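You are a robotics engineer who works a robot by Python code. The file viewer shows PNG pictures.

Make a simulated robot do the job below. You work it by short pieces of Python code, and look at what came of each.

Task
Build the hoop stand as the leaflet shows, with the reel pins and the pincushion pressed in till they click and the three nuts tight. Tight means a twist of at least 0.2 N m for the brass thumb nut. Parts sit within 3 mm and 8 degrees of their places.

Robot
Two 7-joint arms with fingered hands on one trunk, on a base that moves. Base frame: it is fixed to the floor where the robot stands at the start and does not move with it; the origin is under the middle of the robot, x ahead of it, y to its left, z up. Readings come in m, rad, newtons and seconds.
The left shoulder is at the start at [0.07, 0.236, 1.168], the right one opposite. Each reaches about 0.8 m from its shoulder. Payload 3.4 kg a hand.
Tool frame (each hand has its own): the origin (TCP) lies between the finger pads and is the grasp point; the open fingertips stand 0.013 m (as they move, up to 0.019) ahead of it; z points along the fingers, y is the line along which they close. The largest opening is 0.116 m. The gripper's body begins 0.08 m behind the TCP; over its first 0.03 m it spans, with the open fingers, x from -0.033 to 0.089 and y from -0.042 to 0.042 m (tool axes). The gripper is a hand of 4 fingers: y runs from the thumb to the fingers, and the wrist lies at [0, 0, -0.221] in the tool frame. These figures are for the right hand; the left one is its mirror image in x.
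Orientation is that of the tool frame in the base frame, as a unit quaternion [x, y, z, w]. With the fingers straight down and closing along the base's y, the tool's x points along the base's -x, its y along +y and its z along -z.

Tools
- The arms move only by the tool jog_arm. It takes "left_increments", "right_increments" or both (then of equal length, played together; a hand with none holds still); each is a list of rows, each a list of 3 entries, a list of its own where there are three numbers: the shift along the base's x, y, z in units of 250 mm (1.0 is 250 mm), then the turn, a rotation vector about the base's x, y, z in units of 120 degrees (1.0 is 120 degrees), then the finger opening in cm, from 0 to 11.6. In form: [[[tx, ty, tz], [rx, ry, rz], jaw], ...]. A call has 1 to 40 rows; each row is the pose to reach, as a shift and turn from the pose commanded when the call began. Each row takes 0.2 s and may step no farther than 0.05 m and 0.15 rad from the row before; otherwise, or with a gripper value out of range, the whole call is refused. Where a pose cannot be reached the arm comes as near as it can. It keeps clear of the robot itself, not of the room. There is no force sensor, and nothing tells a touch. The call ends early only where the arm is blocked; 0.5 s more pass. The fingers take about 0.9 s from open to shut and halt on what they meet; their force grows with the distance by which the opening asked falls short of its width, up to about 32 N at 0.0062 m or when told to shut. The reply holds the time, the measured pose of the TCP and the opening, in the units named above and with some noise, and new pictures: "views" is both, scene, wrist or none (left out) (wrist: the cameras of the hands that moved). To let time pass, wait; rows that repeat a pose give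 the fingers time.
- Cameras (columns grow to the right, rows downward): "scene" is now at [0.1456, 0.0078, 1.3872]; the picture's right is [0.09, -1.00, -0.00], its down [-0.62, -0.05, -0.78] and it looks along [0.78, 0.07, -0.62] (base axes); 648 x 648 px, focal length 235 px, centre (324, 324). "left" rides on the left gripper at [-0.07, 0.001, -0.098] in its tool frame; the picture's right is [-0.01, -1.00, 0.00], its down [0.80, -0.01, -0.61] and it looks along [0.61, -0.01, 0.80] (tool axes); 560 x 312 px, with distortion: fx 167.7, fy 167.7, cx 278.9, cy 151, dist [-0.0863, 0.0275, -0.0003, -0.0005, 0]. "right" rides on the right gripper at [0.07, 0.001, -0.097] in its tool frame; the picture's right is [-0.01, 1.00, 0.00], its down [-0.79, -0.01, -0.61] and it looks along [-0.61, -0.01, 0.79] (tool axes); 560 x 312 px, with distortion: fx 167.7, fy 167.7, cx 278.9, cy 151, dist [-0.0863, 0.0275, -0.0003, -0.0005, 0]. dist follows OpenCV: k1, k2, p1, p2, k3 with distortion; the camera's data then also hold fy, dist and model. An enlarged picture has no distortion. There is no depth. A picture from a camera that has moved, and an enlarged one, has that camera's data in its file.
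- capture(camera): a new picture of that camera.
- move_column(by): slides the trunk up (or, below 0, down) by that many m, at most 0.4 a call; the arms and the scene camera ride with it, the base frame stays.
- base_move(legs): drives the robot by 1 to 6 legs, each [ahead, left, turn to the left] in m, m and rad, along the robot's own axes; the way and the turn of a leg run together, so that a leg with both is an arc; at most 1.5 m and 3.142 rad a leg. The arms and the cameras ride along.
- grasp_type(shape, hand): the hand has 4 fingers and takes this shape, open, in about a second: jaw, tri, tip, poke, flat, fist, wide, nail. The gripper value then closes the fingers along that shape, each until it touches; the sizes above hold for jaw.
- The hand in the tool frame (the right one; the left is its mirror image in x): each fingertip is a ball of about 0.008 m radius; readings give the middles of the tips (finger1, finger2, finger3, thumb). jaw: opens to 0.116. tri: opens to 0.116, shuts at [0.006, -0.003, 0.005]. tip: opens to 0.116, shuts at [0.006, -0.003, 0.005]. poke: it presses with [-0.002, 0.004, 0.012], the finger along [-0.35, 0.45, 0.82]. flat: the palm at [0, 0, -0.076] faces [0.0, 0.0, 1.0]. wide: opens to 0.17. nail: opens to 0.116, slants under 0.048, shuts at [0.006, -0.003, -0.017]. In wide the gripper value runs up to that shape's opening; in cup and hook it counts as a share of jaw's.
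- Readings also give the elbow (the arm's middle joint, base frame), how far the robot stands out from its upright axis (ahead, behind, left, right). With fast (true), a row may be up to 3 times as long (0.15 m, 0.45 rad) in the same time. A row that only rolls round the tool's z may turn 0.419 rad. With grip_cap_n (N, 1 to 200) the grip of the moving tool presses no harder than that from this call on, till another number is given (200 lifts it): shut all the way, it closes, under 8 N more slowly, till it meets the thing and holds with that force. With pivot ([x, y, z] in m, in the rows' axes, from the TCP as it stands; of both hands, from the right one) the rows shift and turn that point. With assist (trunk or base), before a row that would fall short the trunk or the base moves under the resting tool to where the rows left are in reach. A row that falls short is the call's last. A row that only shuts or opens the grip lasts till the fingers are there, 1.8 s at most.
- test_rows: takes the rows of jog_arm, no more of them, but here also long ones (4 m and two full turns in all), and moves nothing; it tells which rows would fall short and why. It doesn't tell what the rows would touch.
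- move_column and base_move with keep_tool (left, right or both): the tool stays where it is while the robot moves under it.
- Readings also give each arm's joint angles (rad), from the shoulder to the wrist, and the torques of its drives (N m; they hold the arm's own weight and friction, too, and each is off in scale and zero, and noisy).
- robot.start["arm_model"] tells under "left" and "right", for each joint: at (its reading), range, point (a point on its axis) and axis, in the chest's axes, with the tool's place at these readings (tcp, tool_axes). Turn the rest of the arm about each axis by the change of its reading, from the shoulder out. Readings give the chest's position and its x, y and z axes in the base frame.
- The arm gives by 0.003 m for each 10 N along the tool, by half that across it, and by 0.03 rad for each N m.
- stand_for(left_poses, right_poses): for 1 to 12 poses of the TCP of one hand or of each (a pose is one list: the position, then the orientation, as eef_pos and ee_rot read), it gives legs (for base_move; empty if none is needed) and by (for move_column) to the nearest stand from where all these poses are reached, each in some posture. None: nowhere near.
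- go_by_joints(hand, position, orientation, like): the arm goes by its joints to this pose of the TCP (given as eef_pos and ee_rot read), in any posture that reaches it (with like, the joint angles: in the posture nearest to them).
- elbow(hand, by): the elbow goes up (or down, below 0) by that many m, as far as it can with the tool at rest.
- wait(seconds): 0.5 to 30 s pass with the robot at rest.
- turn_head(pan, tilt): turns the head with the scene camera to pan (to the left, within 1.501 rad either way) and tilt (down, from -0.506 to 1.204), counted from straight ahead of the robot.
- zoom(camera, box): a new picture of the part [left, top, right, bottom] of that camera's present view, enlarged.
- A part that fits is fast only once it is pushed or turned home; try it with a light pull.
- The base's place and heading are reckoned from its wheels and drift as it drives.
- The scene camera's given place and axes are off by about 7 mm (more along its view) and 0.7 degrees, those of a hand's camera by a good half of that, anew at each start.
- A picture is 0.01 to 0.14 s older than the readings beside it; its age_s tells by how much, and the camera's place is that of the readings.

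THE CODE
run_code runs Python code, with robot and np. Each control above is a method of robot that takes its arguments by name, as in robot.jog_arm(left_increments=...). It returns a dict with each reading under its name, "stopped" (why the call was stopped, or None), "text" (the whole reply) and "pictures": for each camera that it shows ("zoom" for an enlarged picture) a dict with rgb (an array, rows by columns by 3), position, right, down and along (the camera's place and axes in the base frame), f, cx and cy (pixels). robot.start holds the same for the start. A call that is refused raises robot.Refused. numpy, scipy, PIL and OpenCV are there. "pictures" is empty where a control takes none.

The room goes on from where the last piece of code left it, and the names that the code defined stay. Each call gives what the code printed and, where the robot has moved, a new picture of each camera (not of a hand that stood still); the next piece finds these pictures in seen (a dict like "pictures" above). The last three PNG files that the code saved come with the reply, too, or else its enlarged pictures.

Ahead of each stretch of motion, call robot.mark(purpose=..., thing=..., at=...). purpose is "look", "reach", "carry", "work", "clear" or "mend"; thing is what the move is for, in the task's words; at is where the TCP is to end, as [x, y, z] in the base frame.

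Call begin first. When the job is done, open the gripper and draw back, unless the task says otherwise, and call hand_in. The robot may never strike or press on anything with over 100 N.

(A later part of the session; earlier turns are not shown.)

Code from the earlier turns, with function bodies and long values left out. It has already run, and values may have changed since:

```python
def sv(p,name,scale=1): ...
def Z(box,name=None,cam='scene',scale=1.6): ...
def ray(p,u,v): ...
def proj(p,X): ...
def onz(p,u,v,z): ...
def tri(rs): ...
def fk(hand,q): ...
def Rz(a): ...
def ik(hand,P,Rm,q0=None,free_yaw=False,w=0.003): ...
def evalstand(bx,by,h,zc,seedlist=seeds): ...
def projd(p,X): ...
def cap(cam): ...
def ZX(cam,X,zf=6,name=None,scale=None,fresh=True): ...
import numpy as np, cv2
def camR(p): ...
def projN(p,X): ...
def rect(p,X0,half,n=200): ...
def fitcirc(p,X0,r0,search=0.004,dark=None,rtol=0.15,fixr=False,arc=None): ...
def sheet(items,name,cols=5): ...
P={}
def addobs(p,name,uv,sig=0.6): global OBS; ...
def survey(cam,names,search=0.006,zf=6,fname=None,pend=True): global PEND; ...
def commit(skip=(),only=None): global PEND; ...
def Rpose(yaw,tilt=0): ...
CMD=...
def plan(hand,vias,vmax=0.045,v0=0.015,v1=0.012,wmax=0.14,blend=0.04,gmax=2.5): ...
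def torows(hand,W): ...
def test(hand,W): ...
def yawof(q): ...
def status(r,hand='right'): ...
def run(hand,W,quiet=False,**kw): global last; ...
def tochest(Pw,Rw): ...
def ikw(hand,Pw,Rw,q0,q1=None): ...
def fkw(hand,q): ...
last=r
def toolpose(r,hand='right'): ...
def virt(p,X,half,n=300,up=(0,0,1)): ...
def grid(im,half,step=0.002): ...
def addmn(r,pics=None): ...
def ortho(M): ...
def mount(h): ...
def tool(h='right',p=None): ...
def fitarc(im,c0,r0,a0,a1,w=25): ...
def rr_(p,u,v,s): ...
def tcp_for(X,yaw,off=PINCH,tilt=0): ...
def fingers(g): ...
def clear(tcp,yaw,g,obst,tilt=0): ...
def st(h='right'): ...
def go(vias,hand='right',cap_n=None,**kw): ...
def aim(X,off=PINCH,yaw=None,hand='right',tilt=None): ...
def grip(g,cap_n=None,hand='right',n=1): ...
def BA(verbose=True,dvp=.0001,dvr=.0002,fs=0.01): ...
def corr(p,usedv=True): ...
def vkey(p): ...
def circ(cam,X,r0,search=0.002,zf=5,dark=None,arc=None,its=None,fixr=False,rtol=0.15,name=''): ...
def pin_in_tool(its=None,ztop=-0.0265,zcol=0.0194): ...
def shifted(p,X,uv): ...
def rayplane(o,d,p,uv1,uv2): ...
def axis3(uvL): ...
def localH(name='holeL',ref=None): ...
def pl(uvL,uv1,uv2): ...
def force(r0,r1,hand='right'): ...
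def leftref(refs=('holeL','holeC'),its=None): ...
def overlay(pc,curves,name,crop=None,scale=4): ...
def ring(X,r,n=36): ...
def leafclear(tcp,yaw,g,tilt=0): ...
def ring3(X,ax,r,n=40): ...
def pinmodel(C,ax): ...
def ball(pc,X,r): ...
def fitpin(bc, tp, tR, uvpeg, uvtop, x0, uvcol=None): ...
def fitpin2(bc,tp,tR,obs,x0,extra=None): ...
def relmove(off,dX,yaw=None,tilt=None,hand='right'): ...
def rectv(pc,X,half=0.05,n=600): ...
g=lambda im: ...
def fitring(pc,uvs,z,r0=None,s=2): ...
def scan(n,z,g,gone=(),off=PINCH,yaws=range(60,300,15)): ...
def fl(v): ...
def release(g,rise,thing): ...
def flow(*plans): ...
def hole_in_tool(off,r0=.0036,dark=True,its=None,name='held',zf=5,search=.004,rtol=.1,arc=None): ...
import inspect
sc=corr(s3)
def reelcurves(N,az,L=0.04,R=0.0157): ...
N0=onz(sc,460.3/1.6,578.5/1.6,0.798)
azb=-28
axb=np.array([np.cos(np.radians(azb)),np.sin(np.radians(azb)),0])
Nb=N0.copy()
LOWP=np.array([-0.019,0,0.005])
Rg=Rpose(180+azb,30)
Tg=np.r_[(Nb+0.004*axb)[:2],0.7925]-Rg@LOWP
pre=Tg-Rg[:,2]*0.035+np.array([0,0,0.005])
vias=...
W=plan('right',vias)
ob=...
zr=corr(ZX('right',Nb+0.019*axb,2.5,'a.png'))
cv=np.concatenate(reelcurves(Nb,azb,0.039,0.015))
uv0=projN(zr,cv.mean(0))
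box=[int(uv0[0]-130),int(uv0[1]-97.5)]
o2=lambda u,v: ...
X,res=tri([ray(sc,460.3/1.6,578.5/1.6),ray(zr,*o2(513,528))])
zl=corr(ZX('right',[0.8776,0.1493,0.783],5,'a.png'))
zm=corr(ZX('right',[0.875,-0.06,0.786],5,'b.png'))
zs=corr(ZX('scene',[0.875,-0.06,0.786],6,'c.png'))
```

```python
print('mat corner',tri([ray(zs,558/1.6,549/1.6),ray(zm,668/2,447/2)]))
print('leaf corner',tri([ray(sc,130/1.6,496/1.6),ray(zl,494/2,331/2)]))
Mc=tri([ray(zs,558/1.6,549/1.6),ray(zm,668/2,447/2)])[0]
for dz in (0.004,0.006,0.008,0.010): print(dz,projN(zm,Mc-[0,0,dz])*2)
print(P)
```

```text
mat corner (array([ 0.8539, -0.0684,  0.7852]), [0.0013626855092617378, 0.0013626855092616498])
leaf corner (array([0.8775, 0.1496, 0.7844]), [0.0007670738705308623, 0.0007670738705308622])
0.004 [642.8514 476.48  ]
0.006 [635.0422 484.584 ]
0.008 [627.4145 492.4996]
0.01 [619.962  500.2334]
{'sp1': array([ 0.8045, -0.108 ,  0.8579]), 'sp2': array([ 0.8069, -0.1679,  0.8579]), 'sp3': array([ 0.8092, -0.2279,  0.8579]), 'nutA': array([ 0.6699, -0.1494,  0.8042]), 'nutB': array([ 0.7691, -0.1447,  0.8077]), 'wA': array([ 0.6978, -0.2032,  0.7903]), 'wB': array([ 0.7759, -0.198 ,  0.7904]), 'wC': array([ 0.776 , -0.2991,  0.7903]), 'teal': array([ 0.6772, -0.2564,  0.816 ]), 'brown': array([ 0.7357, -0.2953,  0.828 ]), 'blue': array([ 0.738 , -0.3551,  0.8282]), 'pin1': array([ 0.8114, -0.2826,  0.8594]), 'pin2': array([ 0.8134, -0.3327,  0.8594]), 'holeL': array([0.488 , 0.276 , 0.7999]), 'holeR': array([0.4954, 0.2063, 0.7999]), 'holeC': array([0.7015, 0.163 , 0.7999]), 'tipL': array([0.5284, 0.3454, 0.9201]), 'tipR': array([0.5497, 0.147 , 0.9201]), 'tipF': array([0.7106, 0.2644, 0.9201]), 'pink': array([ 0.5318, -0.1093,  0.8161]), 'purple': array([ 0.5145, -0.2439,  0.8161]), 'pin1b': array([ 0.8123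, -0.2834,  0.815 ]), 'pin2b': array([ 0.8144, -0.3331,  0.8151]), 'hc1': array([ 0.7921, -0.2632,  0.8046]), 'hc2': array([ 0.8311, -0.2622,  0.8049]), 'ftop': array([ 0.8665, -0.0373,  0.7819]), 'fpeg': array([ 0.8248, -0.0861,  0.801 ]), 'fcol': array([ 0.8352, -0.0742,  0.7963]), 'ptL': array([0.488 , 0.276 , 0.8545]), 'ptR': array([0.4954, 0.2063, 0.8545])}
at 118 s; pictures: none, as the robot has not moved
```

```python
azb=-28.6; axb=np.array([np.cos(np.radians(azb)),np.sin(np.radians(azb)),0]); Nb=np.array([0.8143,0.0431,0.7955])
Tg=aim(np.r_[(Nb+0.004*axb)[:2],0.7905],LOWP,180+azb); print(Tg)
robot.mark(purpose="mend",thing="brown reel",at=Tg.round(4).tolist())
r0=last
go([dict(p=Tg,yaw=180+azb,g=4.2)],v0=0.012,v1=0.006)
print(force(r0,last))
tp,tR=tool(); print('low ball',tp+tR@LOWP)
zr=corr(ZX('right',Nb+0.02*axb,2.5,'a.png'))
overlay(zr,reelcurves(Nb,azb,0.040,0.015),'b.png',130,4)
```

```text
[0.828  0.034  0.8034]
t=119.5 right cmd=[0.828  0.034  0.8034] yaw=151.4 true-cmd mm=[ 0.   2.5 -0.5] mrad=[-1.  2.  1.] w=0.0408 q=[1.295, 0.766, -1.723, 1.609, -2.288, 1.447, 0.456] tq=[10.39, 0.93, 5.54, 0.92, -0.26, 0.01, 0.03] chest=1.1641
  tips [[0.0185, 0.029, 0.0051], [-0.019, 0.029, 0.0049], [-0.0183, -0.0289, 0.005], [0.0183, -0.0294, 0.0058]]
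[ 0.9  0.2 -3.2]
low ball [0.8157 0.0431 0.7891]
at 119 s; pictures: scene, right, a.png, b.png
```

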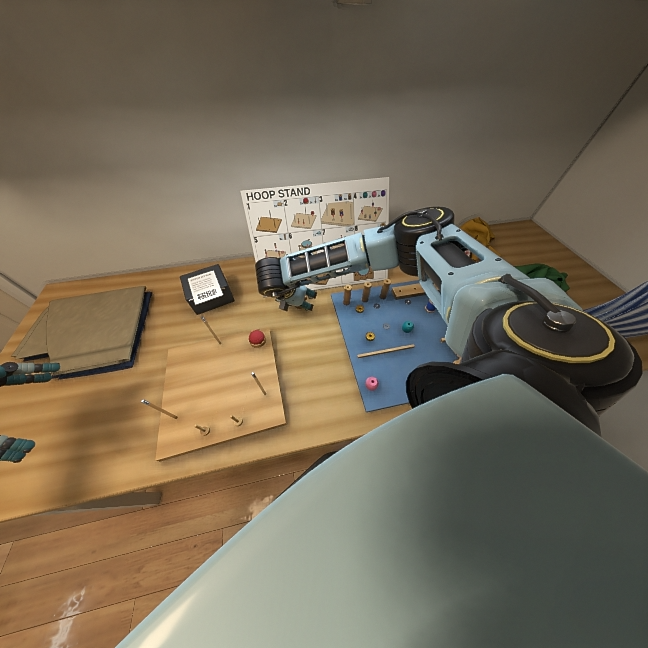

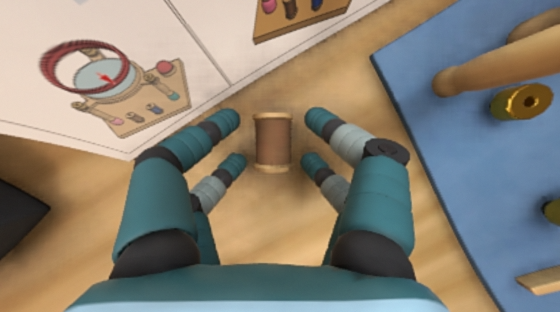

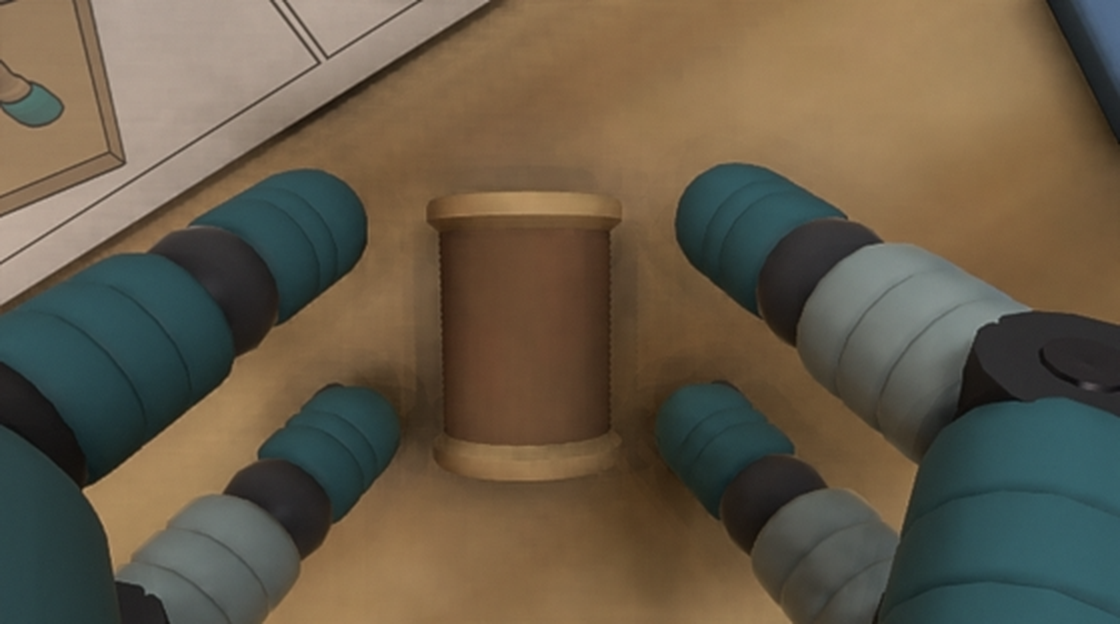

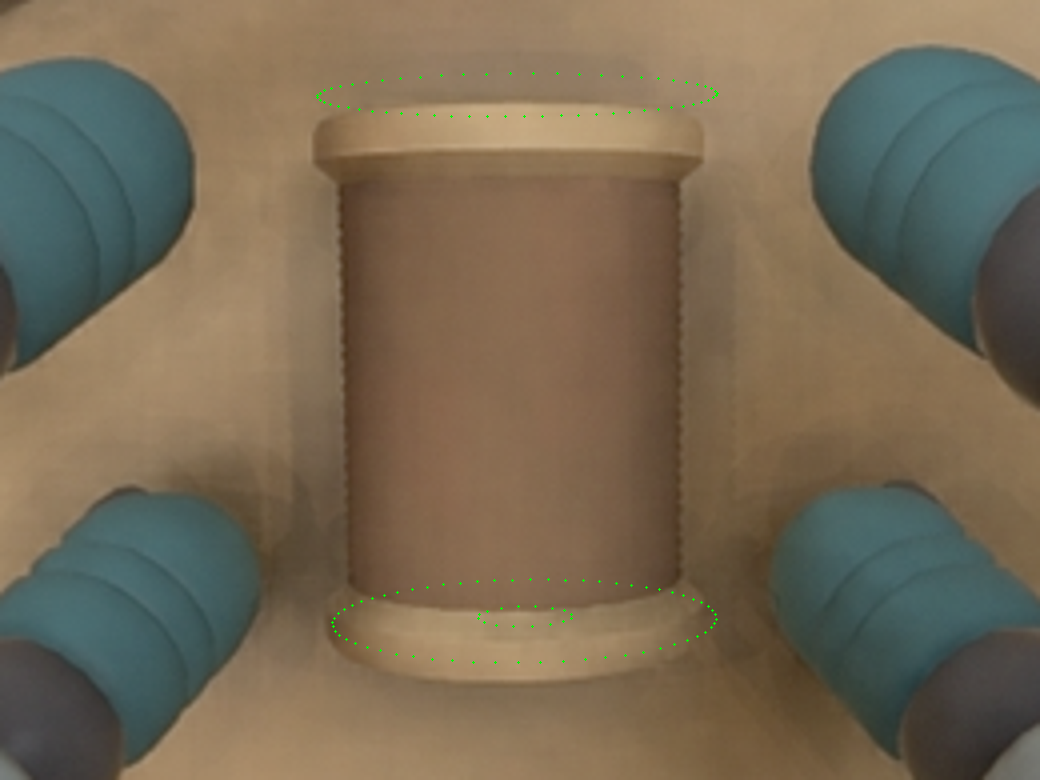

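```python
grip(0.0,cap_n=6)
zr=corr(ZX('right',Nb+0.02*axb,2.5,'a.png'))
c=ZX('left',Nb+0.02*axb,6,'b.png')
```

```text
t=121.4 right cmd=[0.828  0.034  0.8034] yaw=151.4 true-cmd mm=[1.  1.2 0.9] mrad=[-3.  0.  0.] w=0.0153 q=[1.295, 0.766, -1.723, 1.607, -2.29, 1.449, 0.454] tq=[10.15, 0.4, 5.04, 0.9, 0.02, -0.01, 0.03] chest=1.1641
  tips [[0.0189, 0.0121, 0.0043], [-0.0196, 0.018, 0.004], [-0.0197, -0.0179, 0.0039], [0.0181, -0.0121, 0.0036]]
at 121 s; pictures: scene, right, a.png, b.png
```

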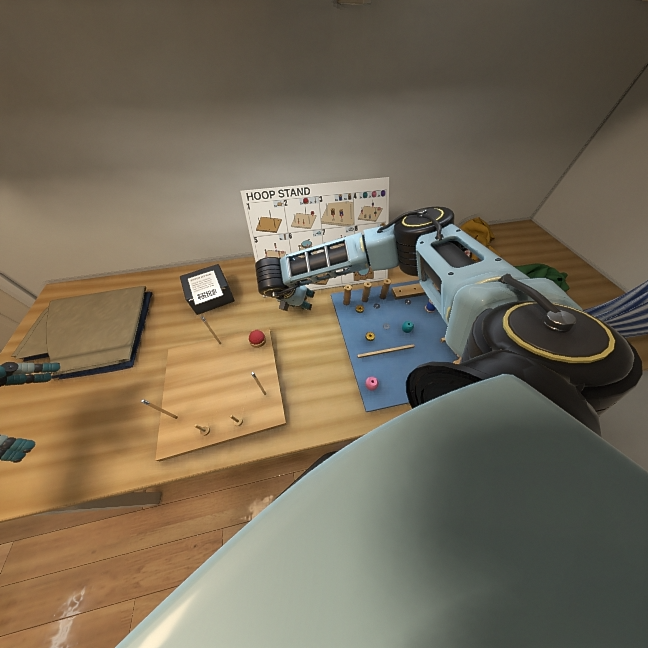

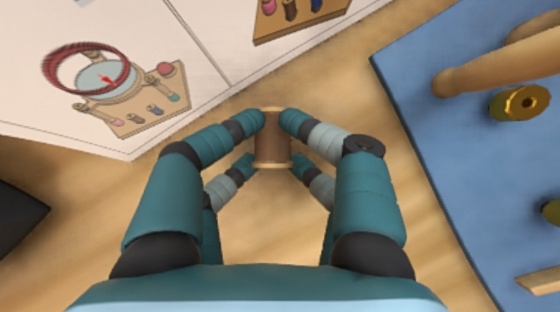

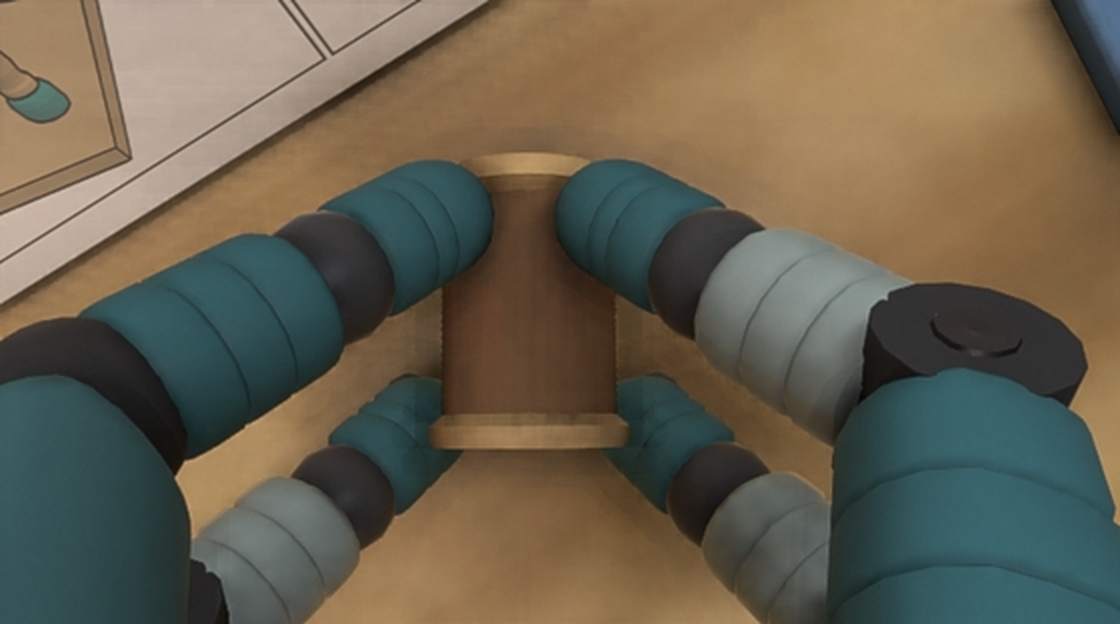

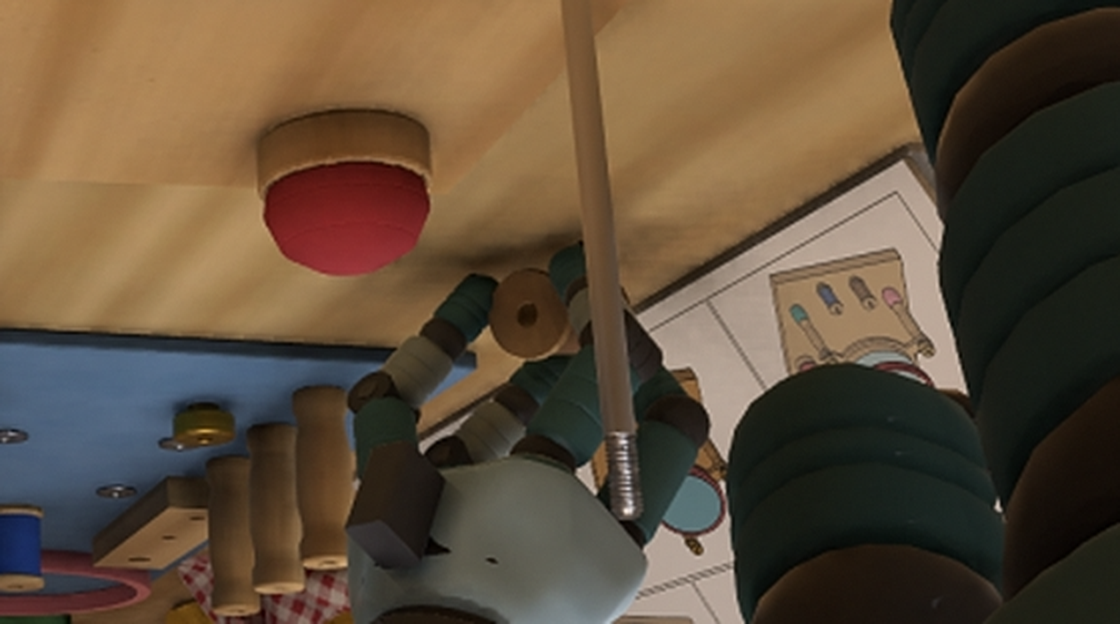

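```python
robot.mark(purpose="mend",thing="brown reel",at=[0.77,0.04,0.83])
go([dict(d=[-0.008,0.003,0.018],tilt=24,blend=0.01),dict(p=[0.77,0.04,0.83],tilt=0,yaw=158)],vmax=0.02,v0=0.008,v1=0.008,wmax=0.09)
tp,tR=tool()
zr=corr(ZX('right',tp,2.5,'a.png'))
c=ZX('left',tp,6,'b.png'); s=ZX('scene',tp,6,'c.png')
```

```text
t=123.4 right cmd=[0.77 0.04 0.83] yaw=158.0 true-cmd mm=[0.2 1.  1.3] mrad=[ 3. -1. -5.] w=0.0104 q=[1.283, 0.935, -1.539, 1.656, -1.759, 1.382, 0.07] tq=[11.14, 0.48, 6.62, 0.77, 0.06, 0.07, 0.02] chest=1.1641
  tips [[0.0197, 0.007, 0.0032], [-0.0197, 0.0126, 0.0029], [-0.0189, -0.0108, 0.0034], [0.0185, -0.0092, 0.0033]]
at 123 s; pictures: scene, right, a.png, b.png, c.png
```

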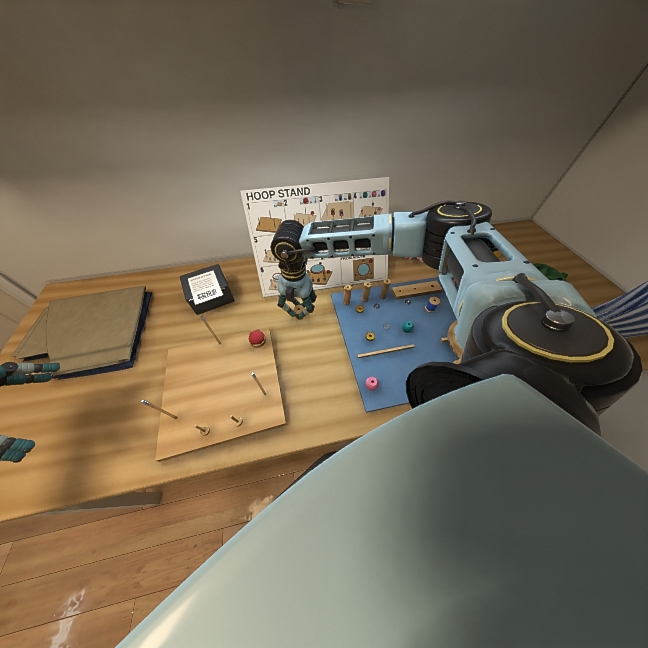

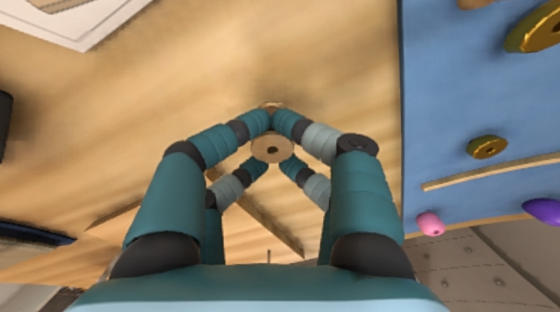

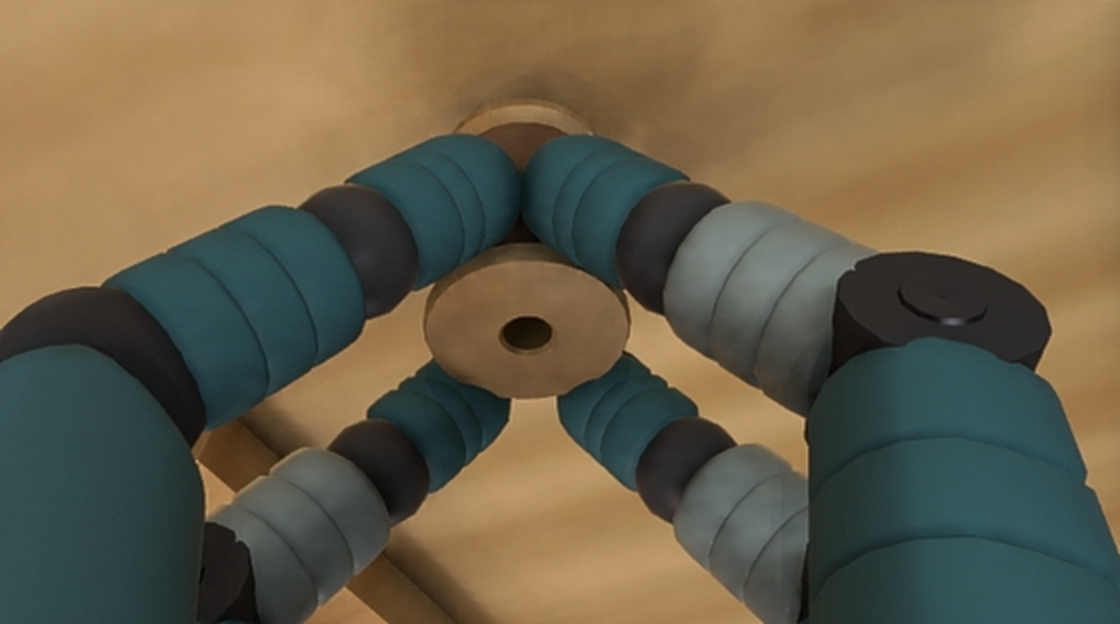

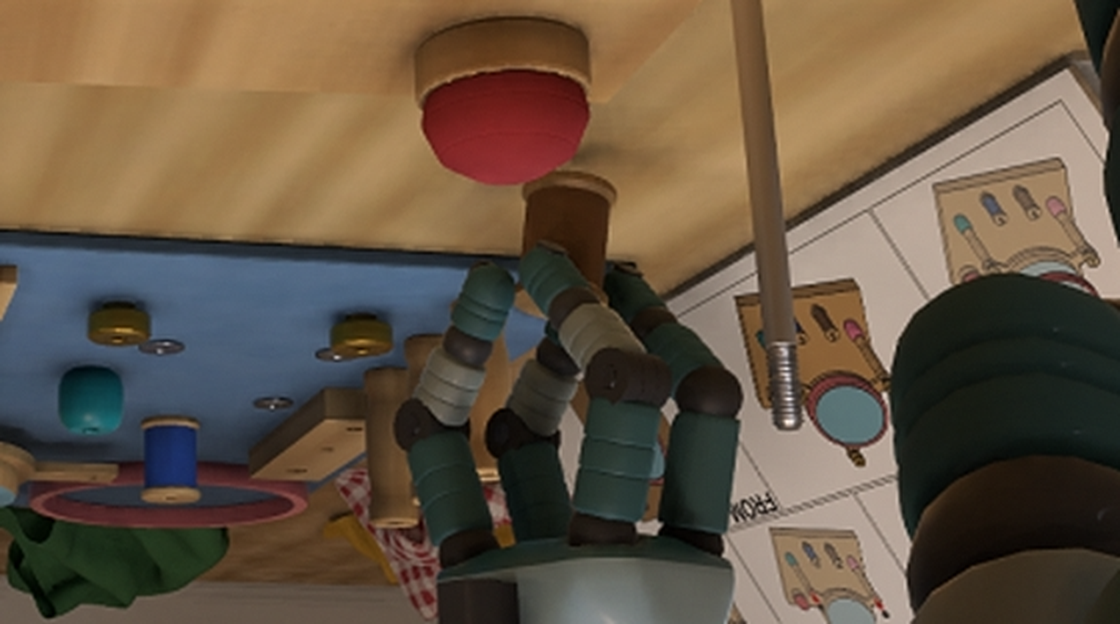

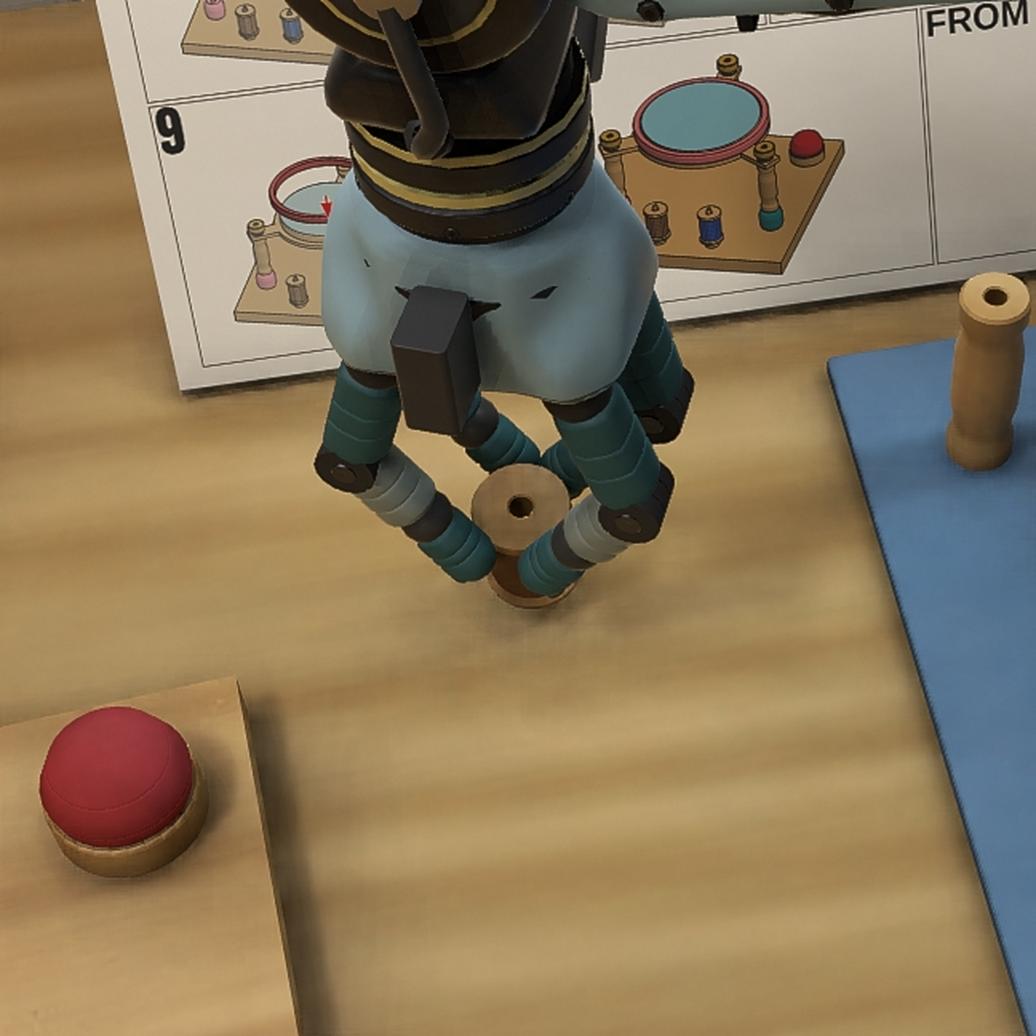

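```python
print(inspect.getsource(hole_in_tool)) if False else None
def edgepts(pc,curve,center,search=0.0015,sel=None):
    """find the strongest edge along the normal for each curve point (in px)"""
    img=cv2.GaussianBlur(np.asarray(pc['rgb']).astype(np.float32),(0,0),1.0)
    uv=projN(pc,curve); out=[]
    t=np.roll(uv,-1,0)-np.roll(uv,1,0); n=np.c_[t[:,1],-t[:,0]]; n/=np.linalg.norm(n,axis=1)[:,None]
    spx=search*pc['f']/np.linalg.norm(center-pc['position']); s=np.arange(-spx,spx,0.25)
    for i in range(len(uv)):
        if sel is not None and not sel[i]: continue
        q=uv[i]+s[:,None]*n[i]-0.5
        v=cv2.remap(img,q[None,:,0].astype(np.float32),q[None,:,1].astype(np.float32),cv2.INTER_LINEAR)[0]
        g=np.linalg.norm(np.gradient(v,axis=0),axis=1); k=g.argmax()
        if 1<k<len(s)-2: out.append((uv[i]+s[k]*n[i],g[k]))
    return np.array([o[0] for o in out]),np.array([o[1] for o in out])
def circ_resid(pc,pts,C,ax,r):
    D=np.array([ray(pc,u,v)[1] for u,v in pts]); o=pc['position']; t=((C-o)@ax)/(D@ax); X=o+D*t[:,None]
    return np.linalg.norm(X-C,axis=1)-r
zr=corr(ZX('right',tp+[0,0,0.0],4)); sc2=corr(s); cl=corr(c)
T,res=tri([ray(corr(ZX('right',tp,2.5)),525/2,335/2),ray(sc2,521/1.6,507/1.6)]); print(T,res,tR.T@(T-tp))
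for k,tl in enumerate((0,6,12)):
    ax=tR@np.array([np.sin(np.radians(tl)),0,np.cos(np.radians(tl))])
    overlay(zr,[ring3(T,ax,0.015,60),ring3(T,ax,0.0037,20),ring3(T+ax*0.04,ax,0.015,60),ring3(T+ax*0.037,ax,0.015,60)],'abc'[k]+'.png',170,3)
```

```text
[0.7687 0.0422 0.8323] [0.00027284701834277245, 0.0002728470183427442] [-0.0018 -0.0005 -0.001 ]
at 123 s; pictures: a.png, b.png, c.png
```

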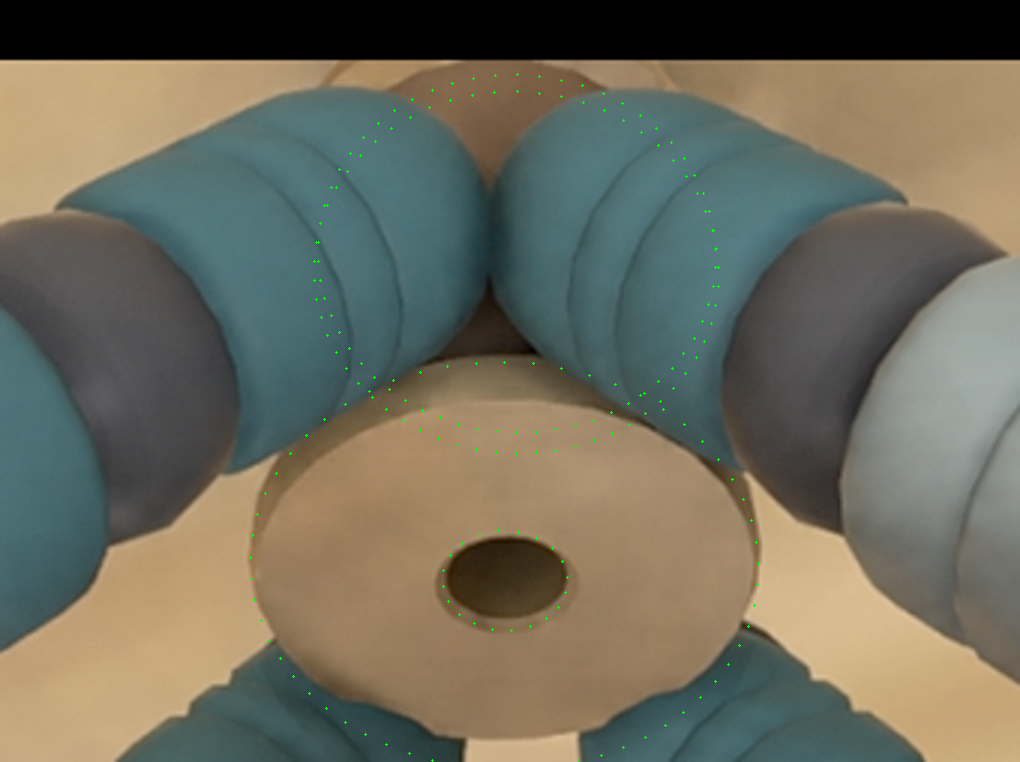

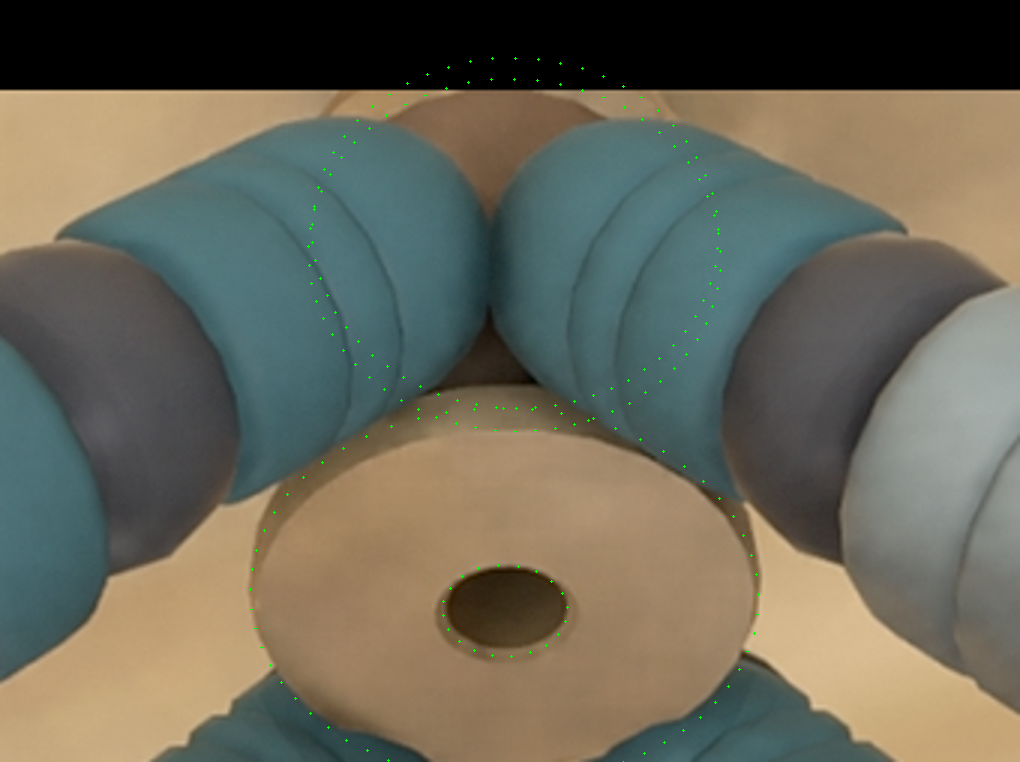

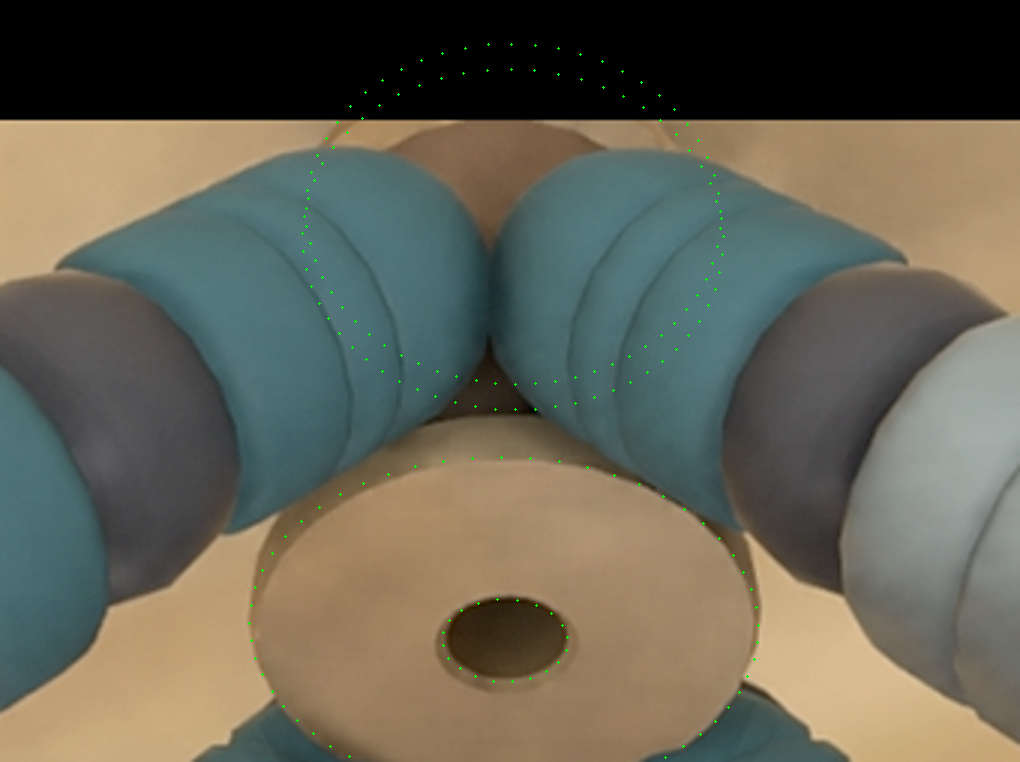

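```python
xt=Rpose(158)[:,0]
robot.mark(purpose="mend",thing="brown reel",at=(CMD['right']['p']+0.006*xt+[0,0,-0.022]).round(4).tolist())
r0=last
go([dict(d=[0,0,-0.009],blend=0.003),dict(d=0.006*xt+[0,0,-0.013])],vmax=0.005,v0=0.005,v1=0.004)
print(force(r0,last))
tp,tR=tool()
zr=corr(ZX('right',tp+[0,0,-0.01],2.5,'a.png'))
s=ZX('scene',tp,6,'c.png')
```

```text
t=125.0 right cmd=[0.7756 0.0378 0.808 ] yaw=158.0 true-cmd mm=[-0.7  0.7  0.6] mrad=[ 2.  3. -4.] w=0.0079 q=[1.248, 0.916, -1.552, 1.602, -1.777, 1.337, 0.044] tq=[10.42, 1.73, 6.06, 1.25, -0.12, -0.09, 0.01] chest=1.1641
  tips [[0.0197, 0.007, 0.0032], [-0.019, 0.0106, 0.0026], [-0.0189, -0.0091, 0.0029], [0.0185, -0.0092, 0.0033]]
[ 0.7  0.2 -1.9]
at 125 s; pictures: scene, right, a.png, c.png
```

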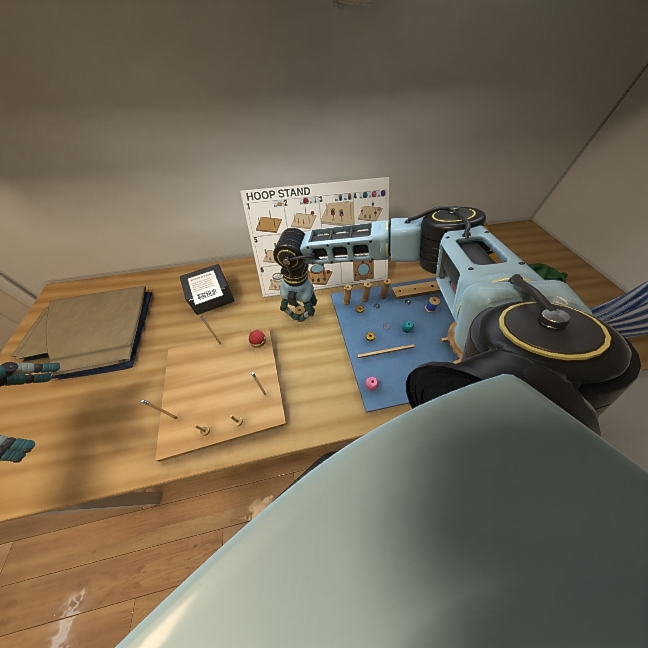

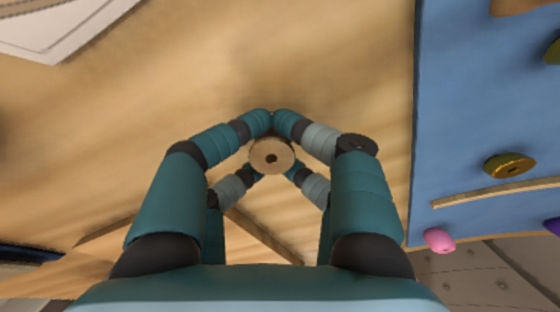

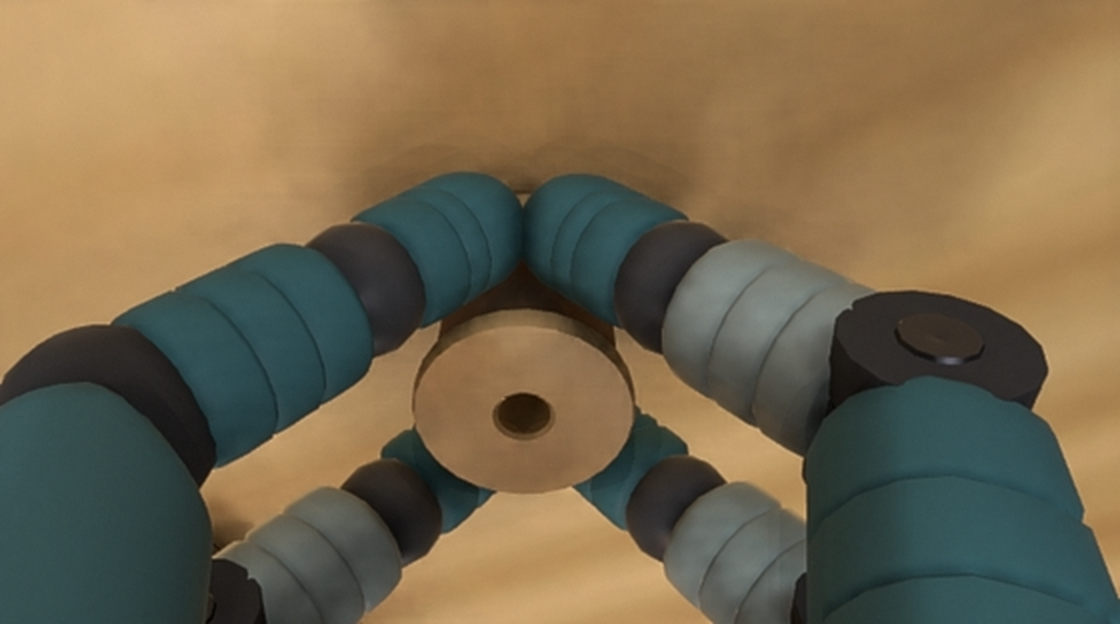

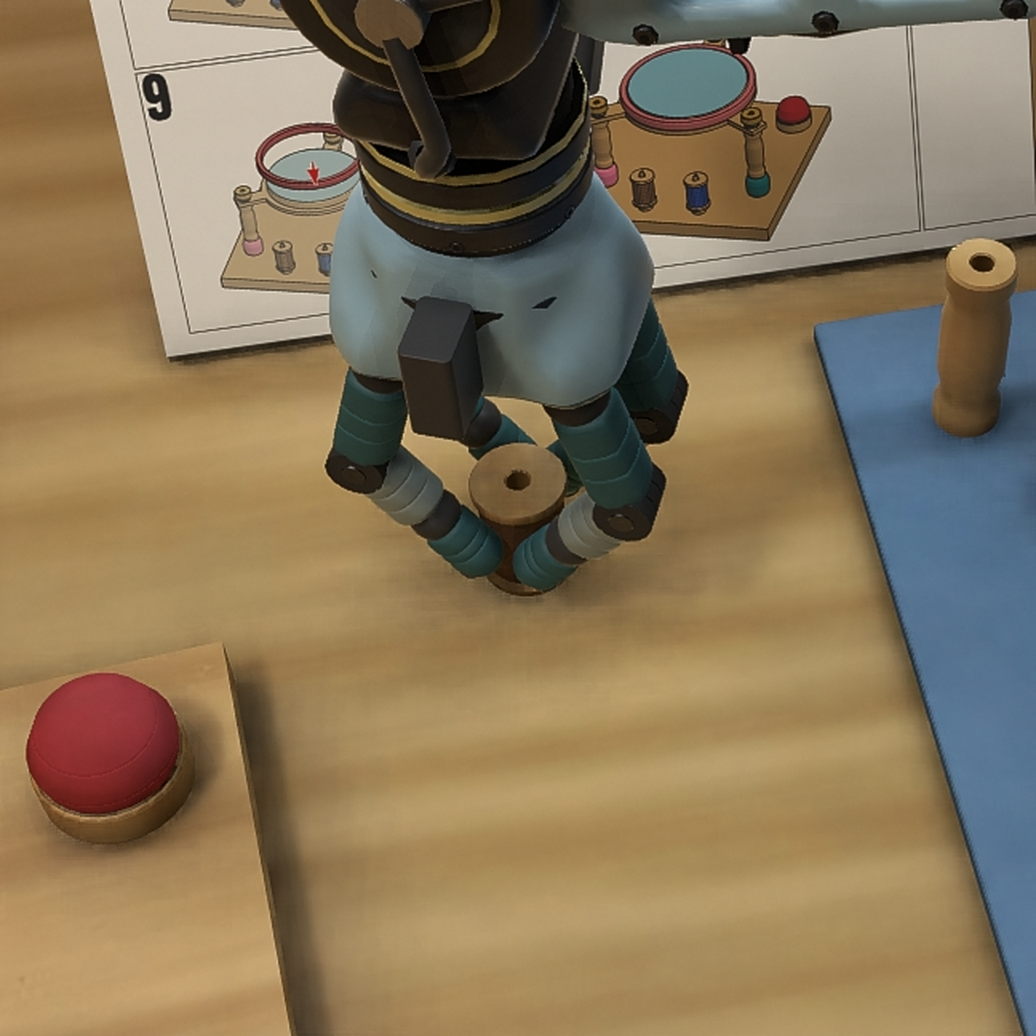

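```python
T,res=tri([ray(zr,524/2,416/2),ray(corr(s),518/1.6,480/1.6)]); print(T,res,tR.T@(T-tp))
ptL=np.array([0.4889,0.2752,0.8545])
tgt=np.array([0.4889,0.2752,0.897])
W=plan('right',[dict(d=[-0.01,0.005,0.07],blend=0.04),dict(p=[0.65,0.13,0.955],yaw=174,blend=0.07),dict(p=[0.51,0.255,0.945],yaw=186,blend=0.04),dict(p=tgt)],vmax=0.04,v0=0.01,v1=0.008)
print(len(W),[min(clear(w[:3],w[3],0.005,ob,w[4]).values()) for w in W]); test('right',W)
robot.mark(purpose="carry",thing="brown reel",at=[0.4889,0.2752,0.837])
run('right',W,quiet=True); tp,tR,e=st()
zr=corr(ZX('right',tp+[0,0,-0.02],2.5,'a.png'))
c=ZX('left',tp+[0,0,-0.03],5,'b.png'); s=ZX('scene',tp+[0,0,-0.03],6,'c.png')
```

```text
[0.7747 0.0392 0.821 ] [1.3134811909304767e-05, 1.3134811909252982e-05] [-0.0005 -0.0006 -0.0124]
15 [78.8, 83.1, 83.1, 75.0, 76.8, 87.2, 74.5, 47.1, 31.2, 42.2, 64.2, 64.4, 46.1, 35.2, 29.8]
every row is in reach
right fingertips at the last pose, as now bent (base frame): [[0.509, 0.27, 0.894], [0.471, 0.263, 0.894], [0.469, 0.282, 0.894], [0.507, 0.285, 0.894]]
t=128.9 right cmd=[0.4889 0.2752 0.897 ] yaw=186.0 true-cmd mm=[ 0.9  1.8 -0.1] mrad=[-0. -0.  1.] w=0.0 q=[1.417, 0.054, -1.573, 1.656, -1.728, 1.574, 0.443] tq=[10.71, -0.95, 6.57, 0.93, -0.01, -0.02, 0.03] chest=1.1657
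  tips [[0.0192, 0.0065, 0.0053], [-0.0187, 0.0059, 0.0044], [-0.0191, -0.006, 0.0038], [0.0191, -0.0047, 0.0042]]
at 129 s; pictures: scene, right, a.png, b.png, c.png
```

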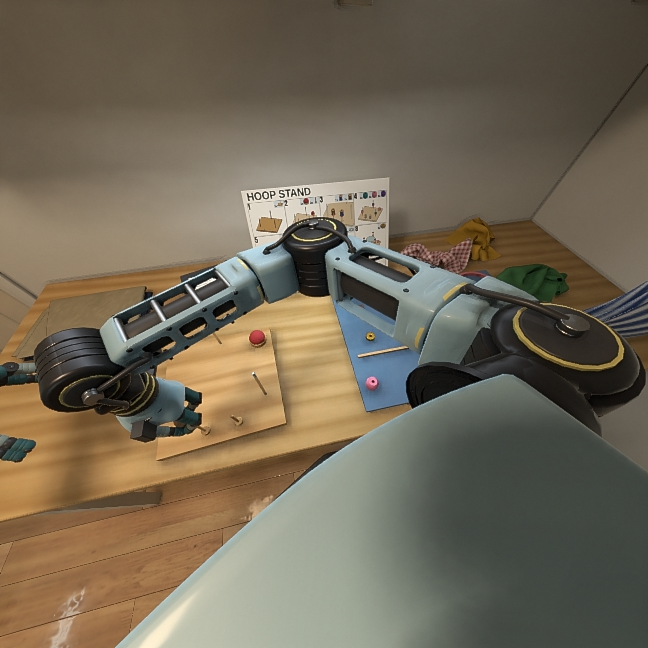

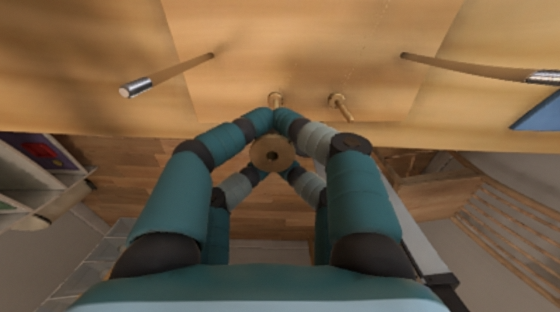

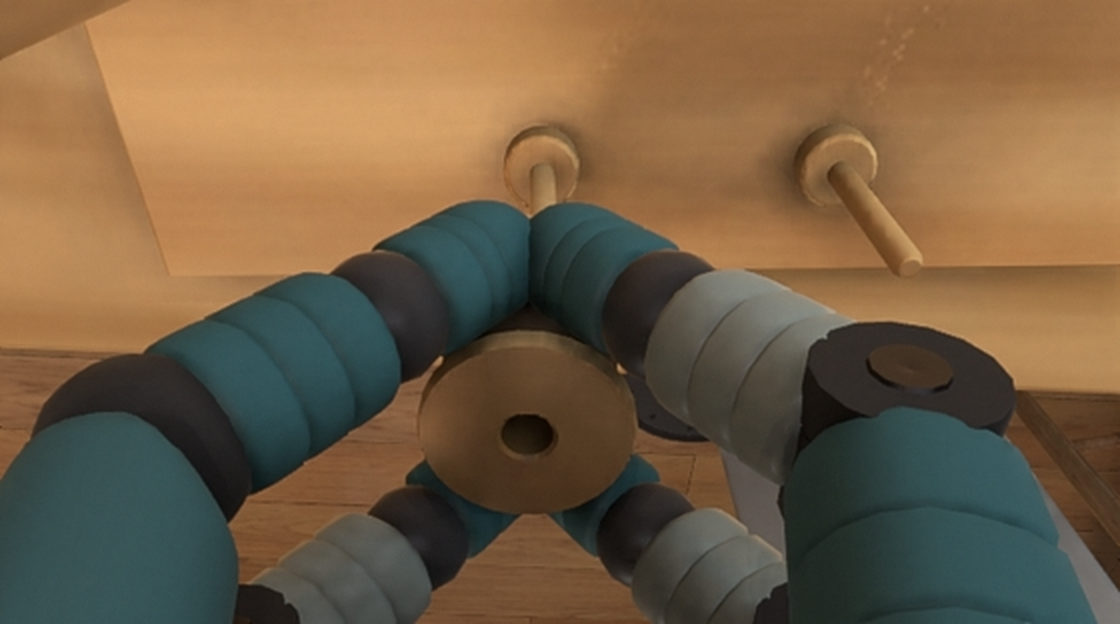

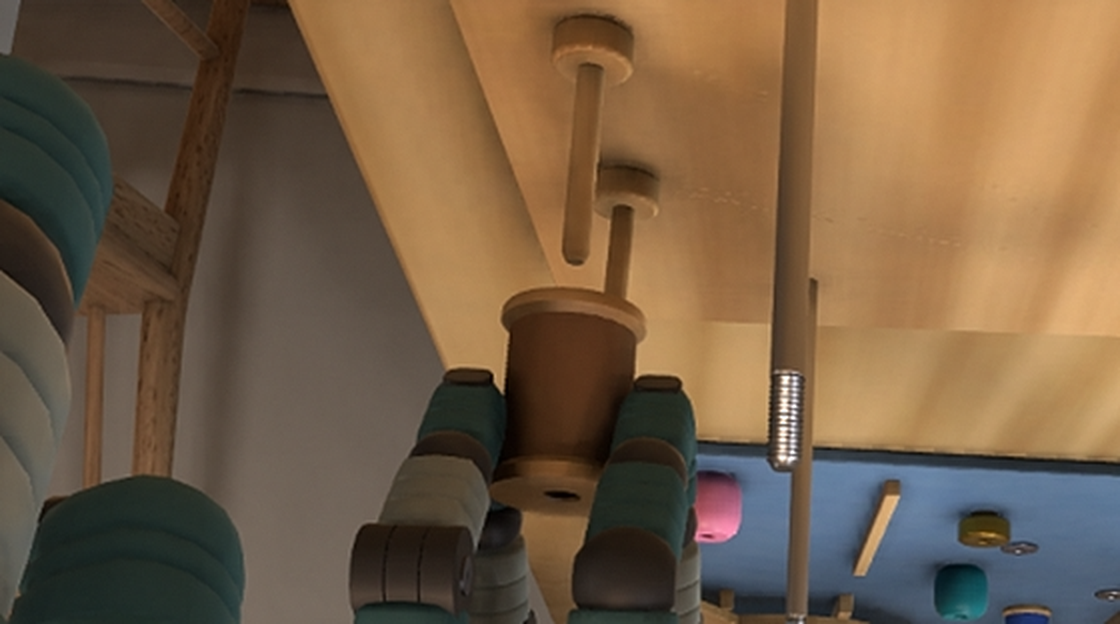

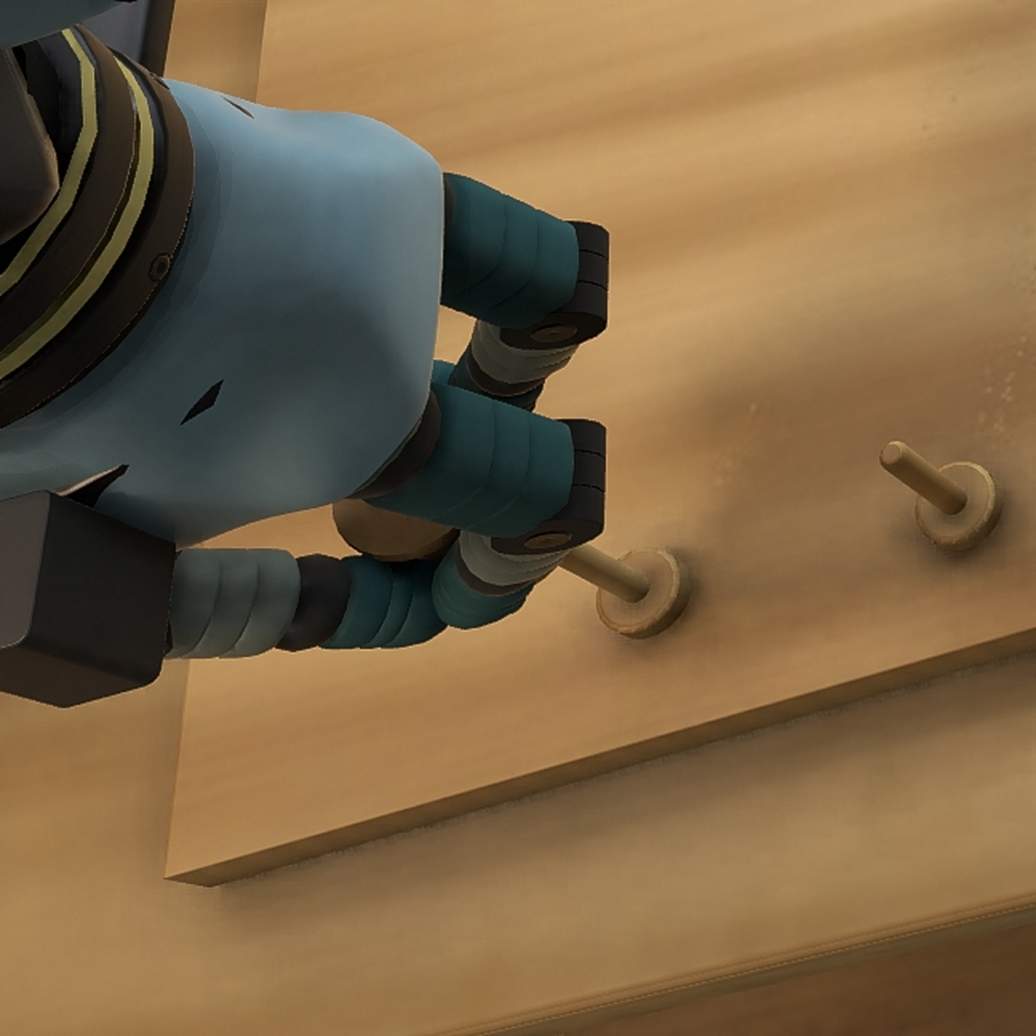

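```python
cl=corr(c)
def lat(pc,uvA,uvB,XA,XB):
    """sideways offset A-B seen by a camera: each pixel is cut with the upright plane through its 3D guess, square to the view"""
    w=np.array(XB)-pc['position']; w[2]=0; w/=np.linalg.norm(w); n=np.array([-w[1],w[0],0])
    out=[]
    for uv,X in ((uvA,XA),(uvB,XB)):
        o,d=ray(pc,*uv); out.append(o+d*((np.array(X)-o)@w)/(d@w))
    return n,float((out[0]-out[1])@n),out
n1,d1,o=lat(cl,(574.5/2,322/2),(575/2,256/2),ptL,ptL); print(n1,d1,o)
print(lat(cl,(562/2,495/2),(591/2,65/2),ptL,ptL))
n2,d2,o=lat(zr,(529/2,436/2),(542/2,168/2),ptL,ptL); print(n2,d2,o)
print(tR.T@(o[0]-tp))
```

```text
[ 0.9987 -0.0507  0.    ] 0.0010104995128654604 [array([0.4862, 0.2753, 0.8686]), array([0.4852, 0.2754, 0.8535])]
(array([ 0.9987, -0.0507,  0.    ]), 0.0012511380740114634, [array([0.4866, 0.2753, 0.9066]), array([0.4853, 0.2754, 0.8071])])
[ 0.0745 -0.9972  0.    ] -0.0009422770146973803 [array([0.4888, 0.2769, 0.9058]), array([0.4888, 0.276 , 0.8025])]
[-0.0011 -0.0001 -0.0088]
at 129 s; pictures: none, as the robot has not moved
```

```python
r0=last
go([dict(d=[-0.001,-0.0008,-0.009],blend=0.003),dict(d=[0,0,-0.018])],vmax=0.007,v0=0.006,v1=0.005)
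print(force(r0,last)); tp,tR=tool()
zr=corr(ZX('right',tp+[0,0,-0.02],2.5,'a.png'))
c=ZX('left',tp+[0,0,-0.03],5,'b.png')
```

```text
t=130.4 right cmd=[0.4879 0.2744 0.87  ] yaw=186.0 true-cmd mm=[-0.9  0.2  2. ] mrad=[-0. -1.  2.] w=0.0 q=[1.377, 0.056, -1.618, 1.649, -1.772, 1.529, 0.443] tq=[10.4, -1.01, 6.39, 1.14, -0.04, -0.05, 0.03] chest=1.1657
  tips [[0.0192, 0.0065, 0.0053], [-0.0187, 0.0059, 0.0044], [-0.0191, -0.006, 0.0038], [0.0191, -0.0047, 0.0042]]
[-0.1  0.1 -0.6]
at 130 s; pictures: scene, right, a.png, b.png
```

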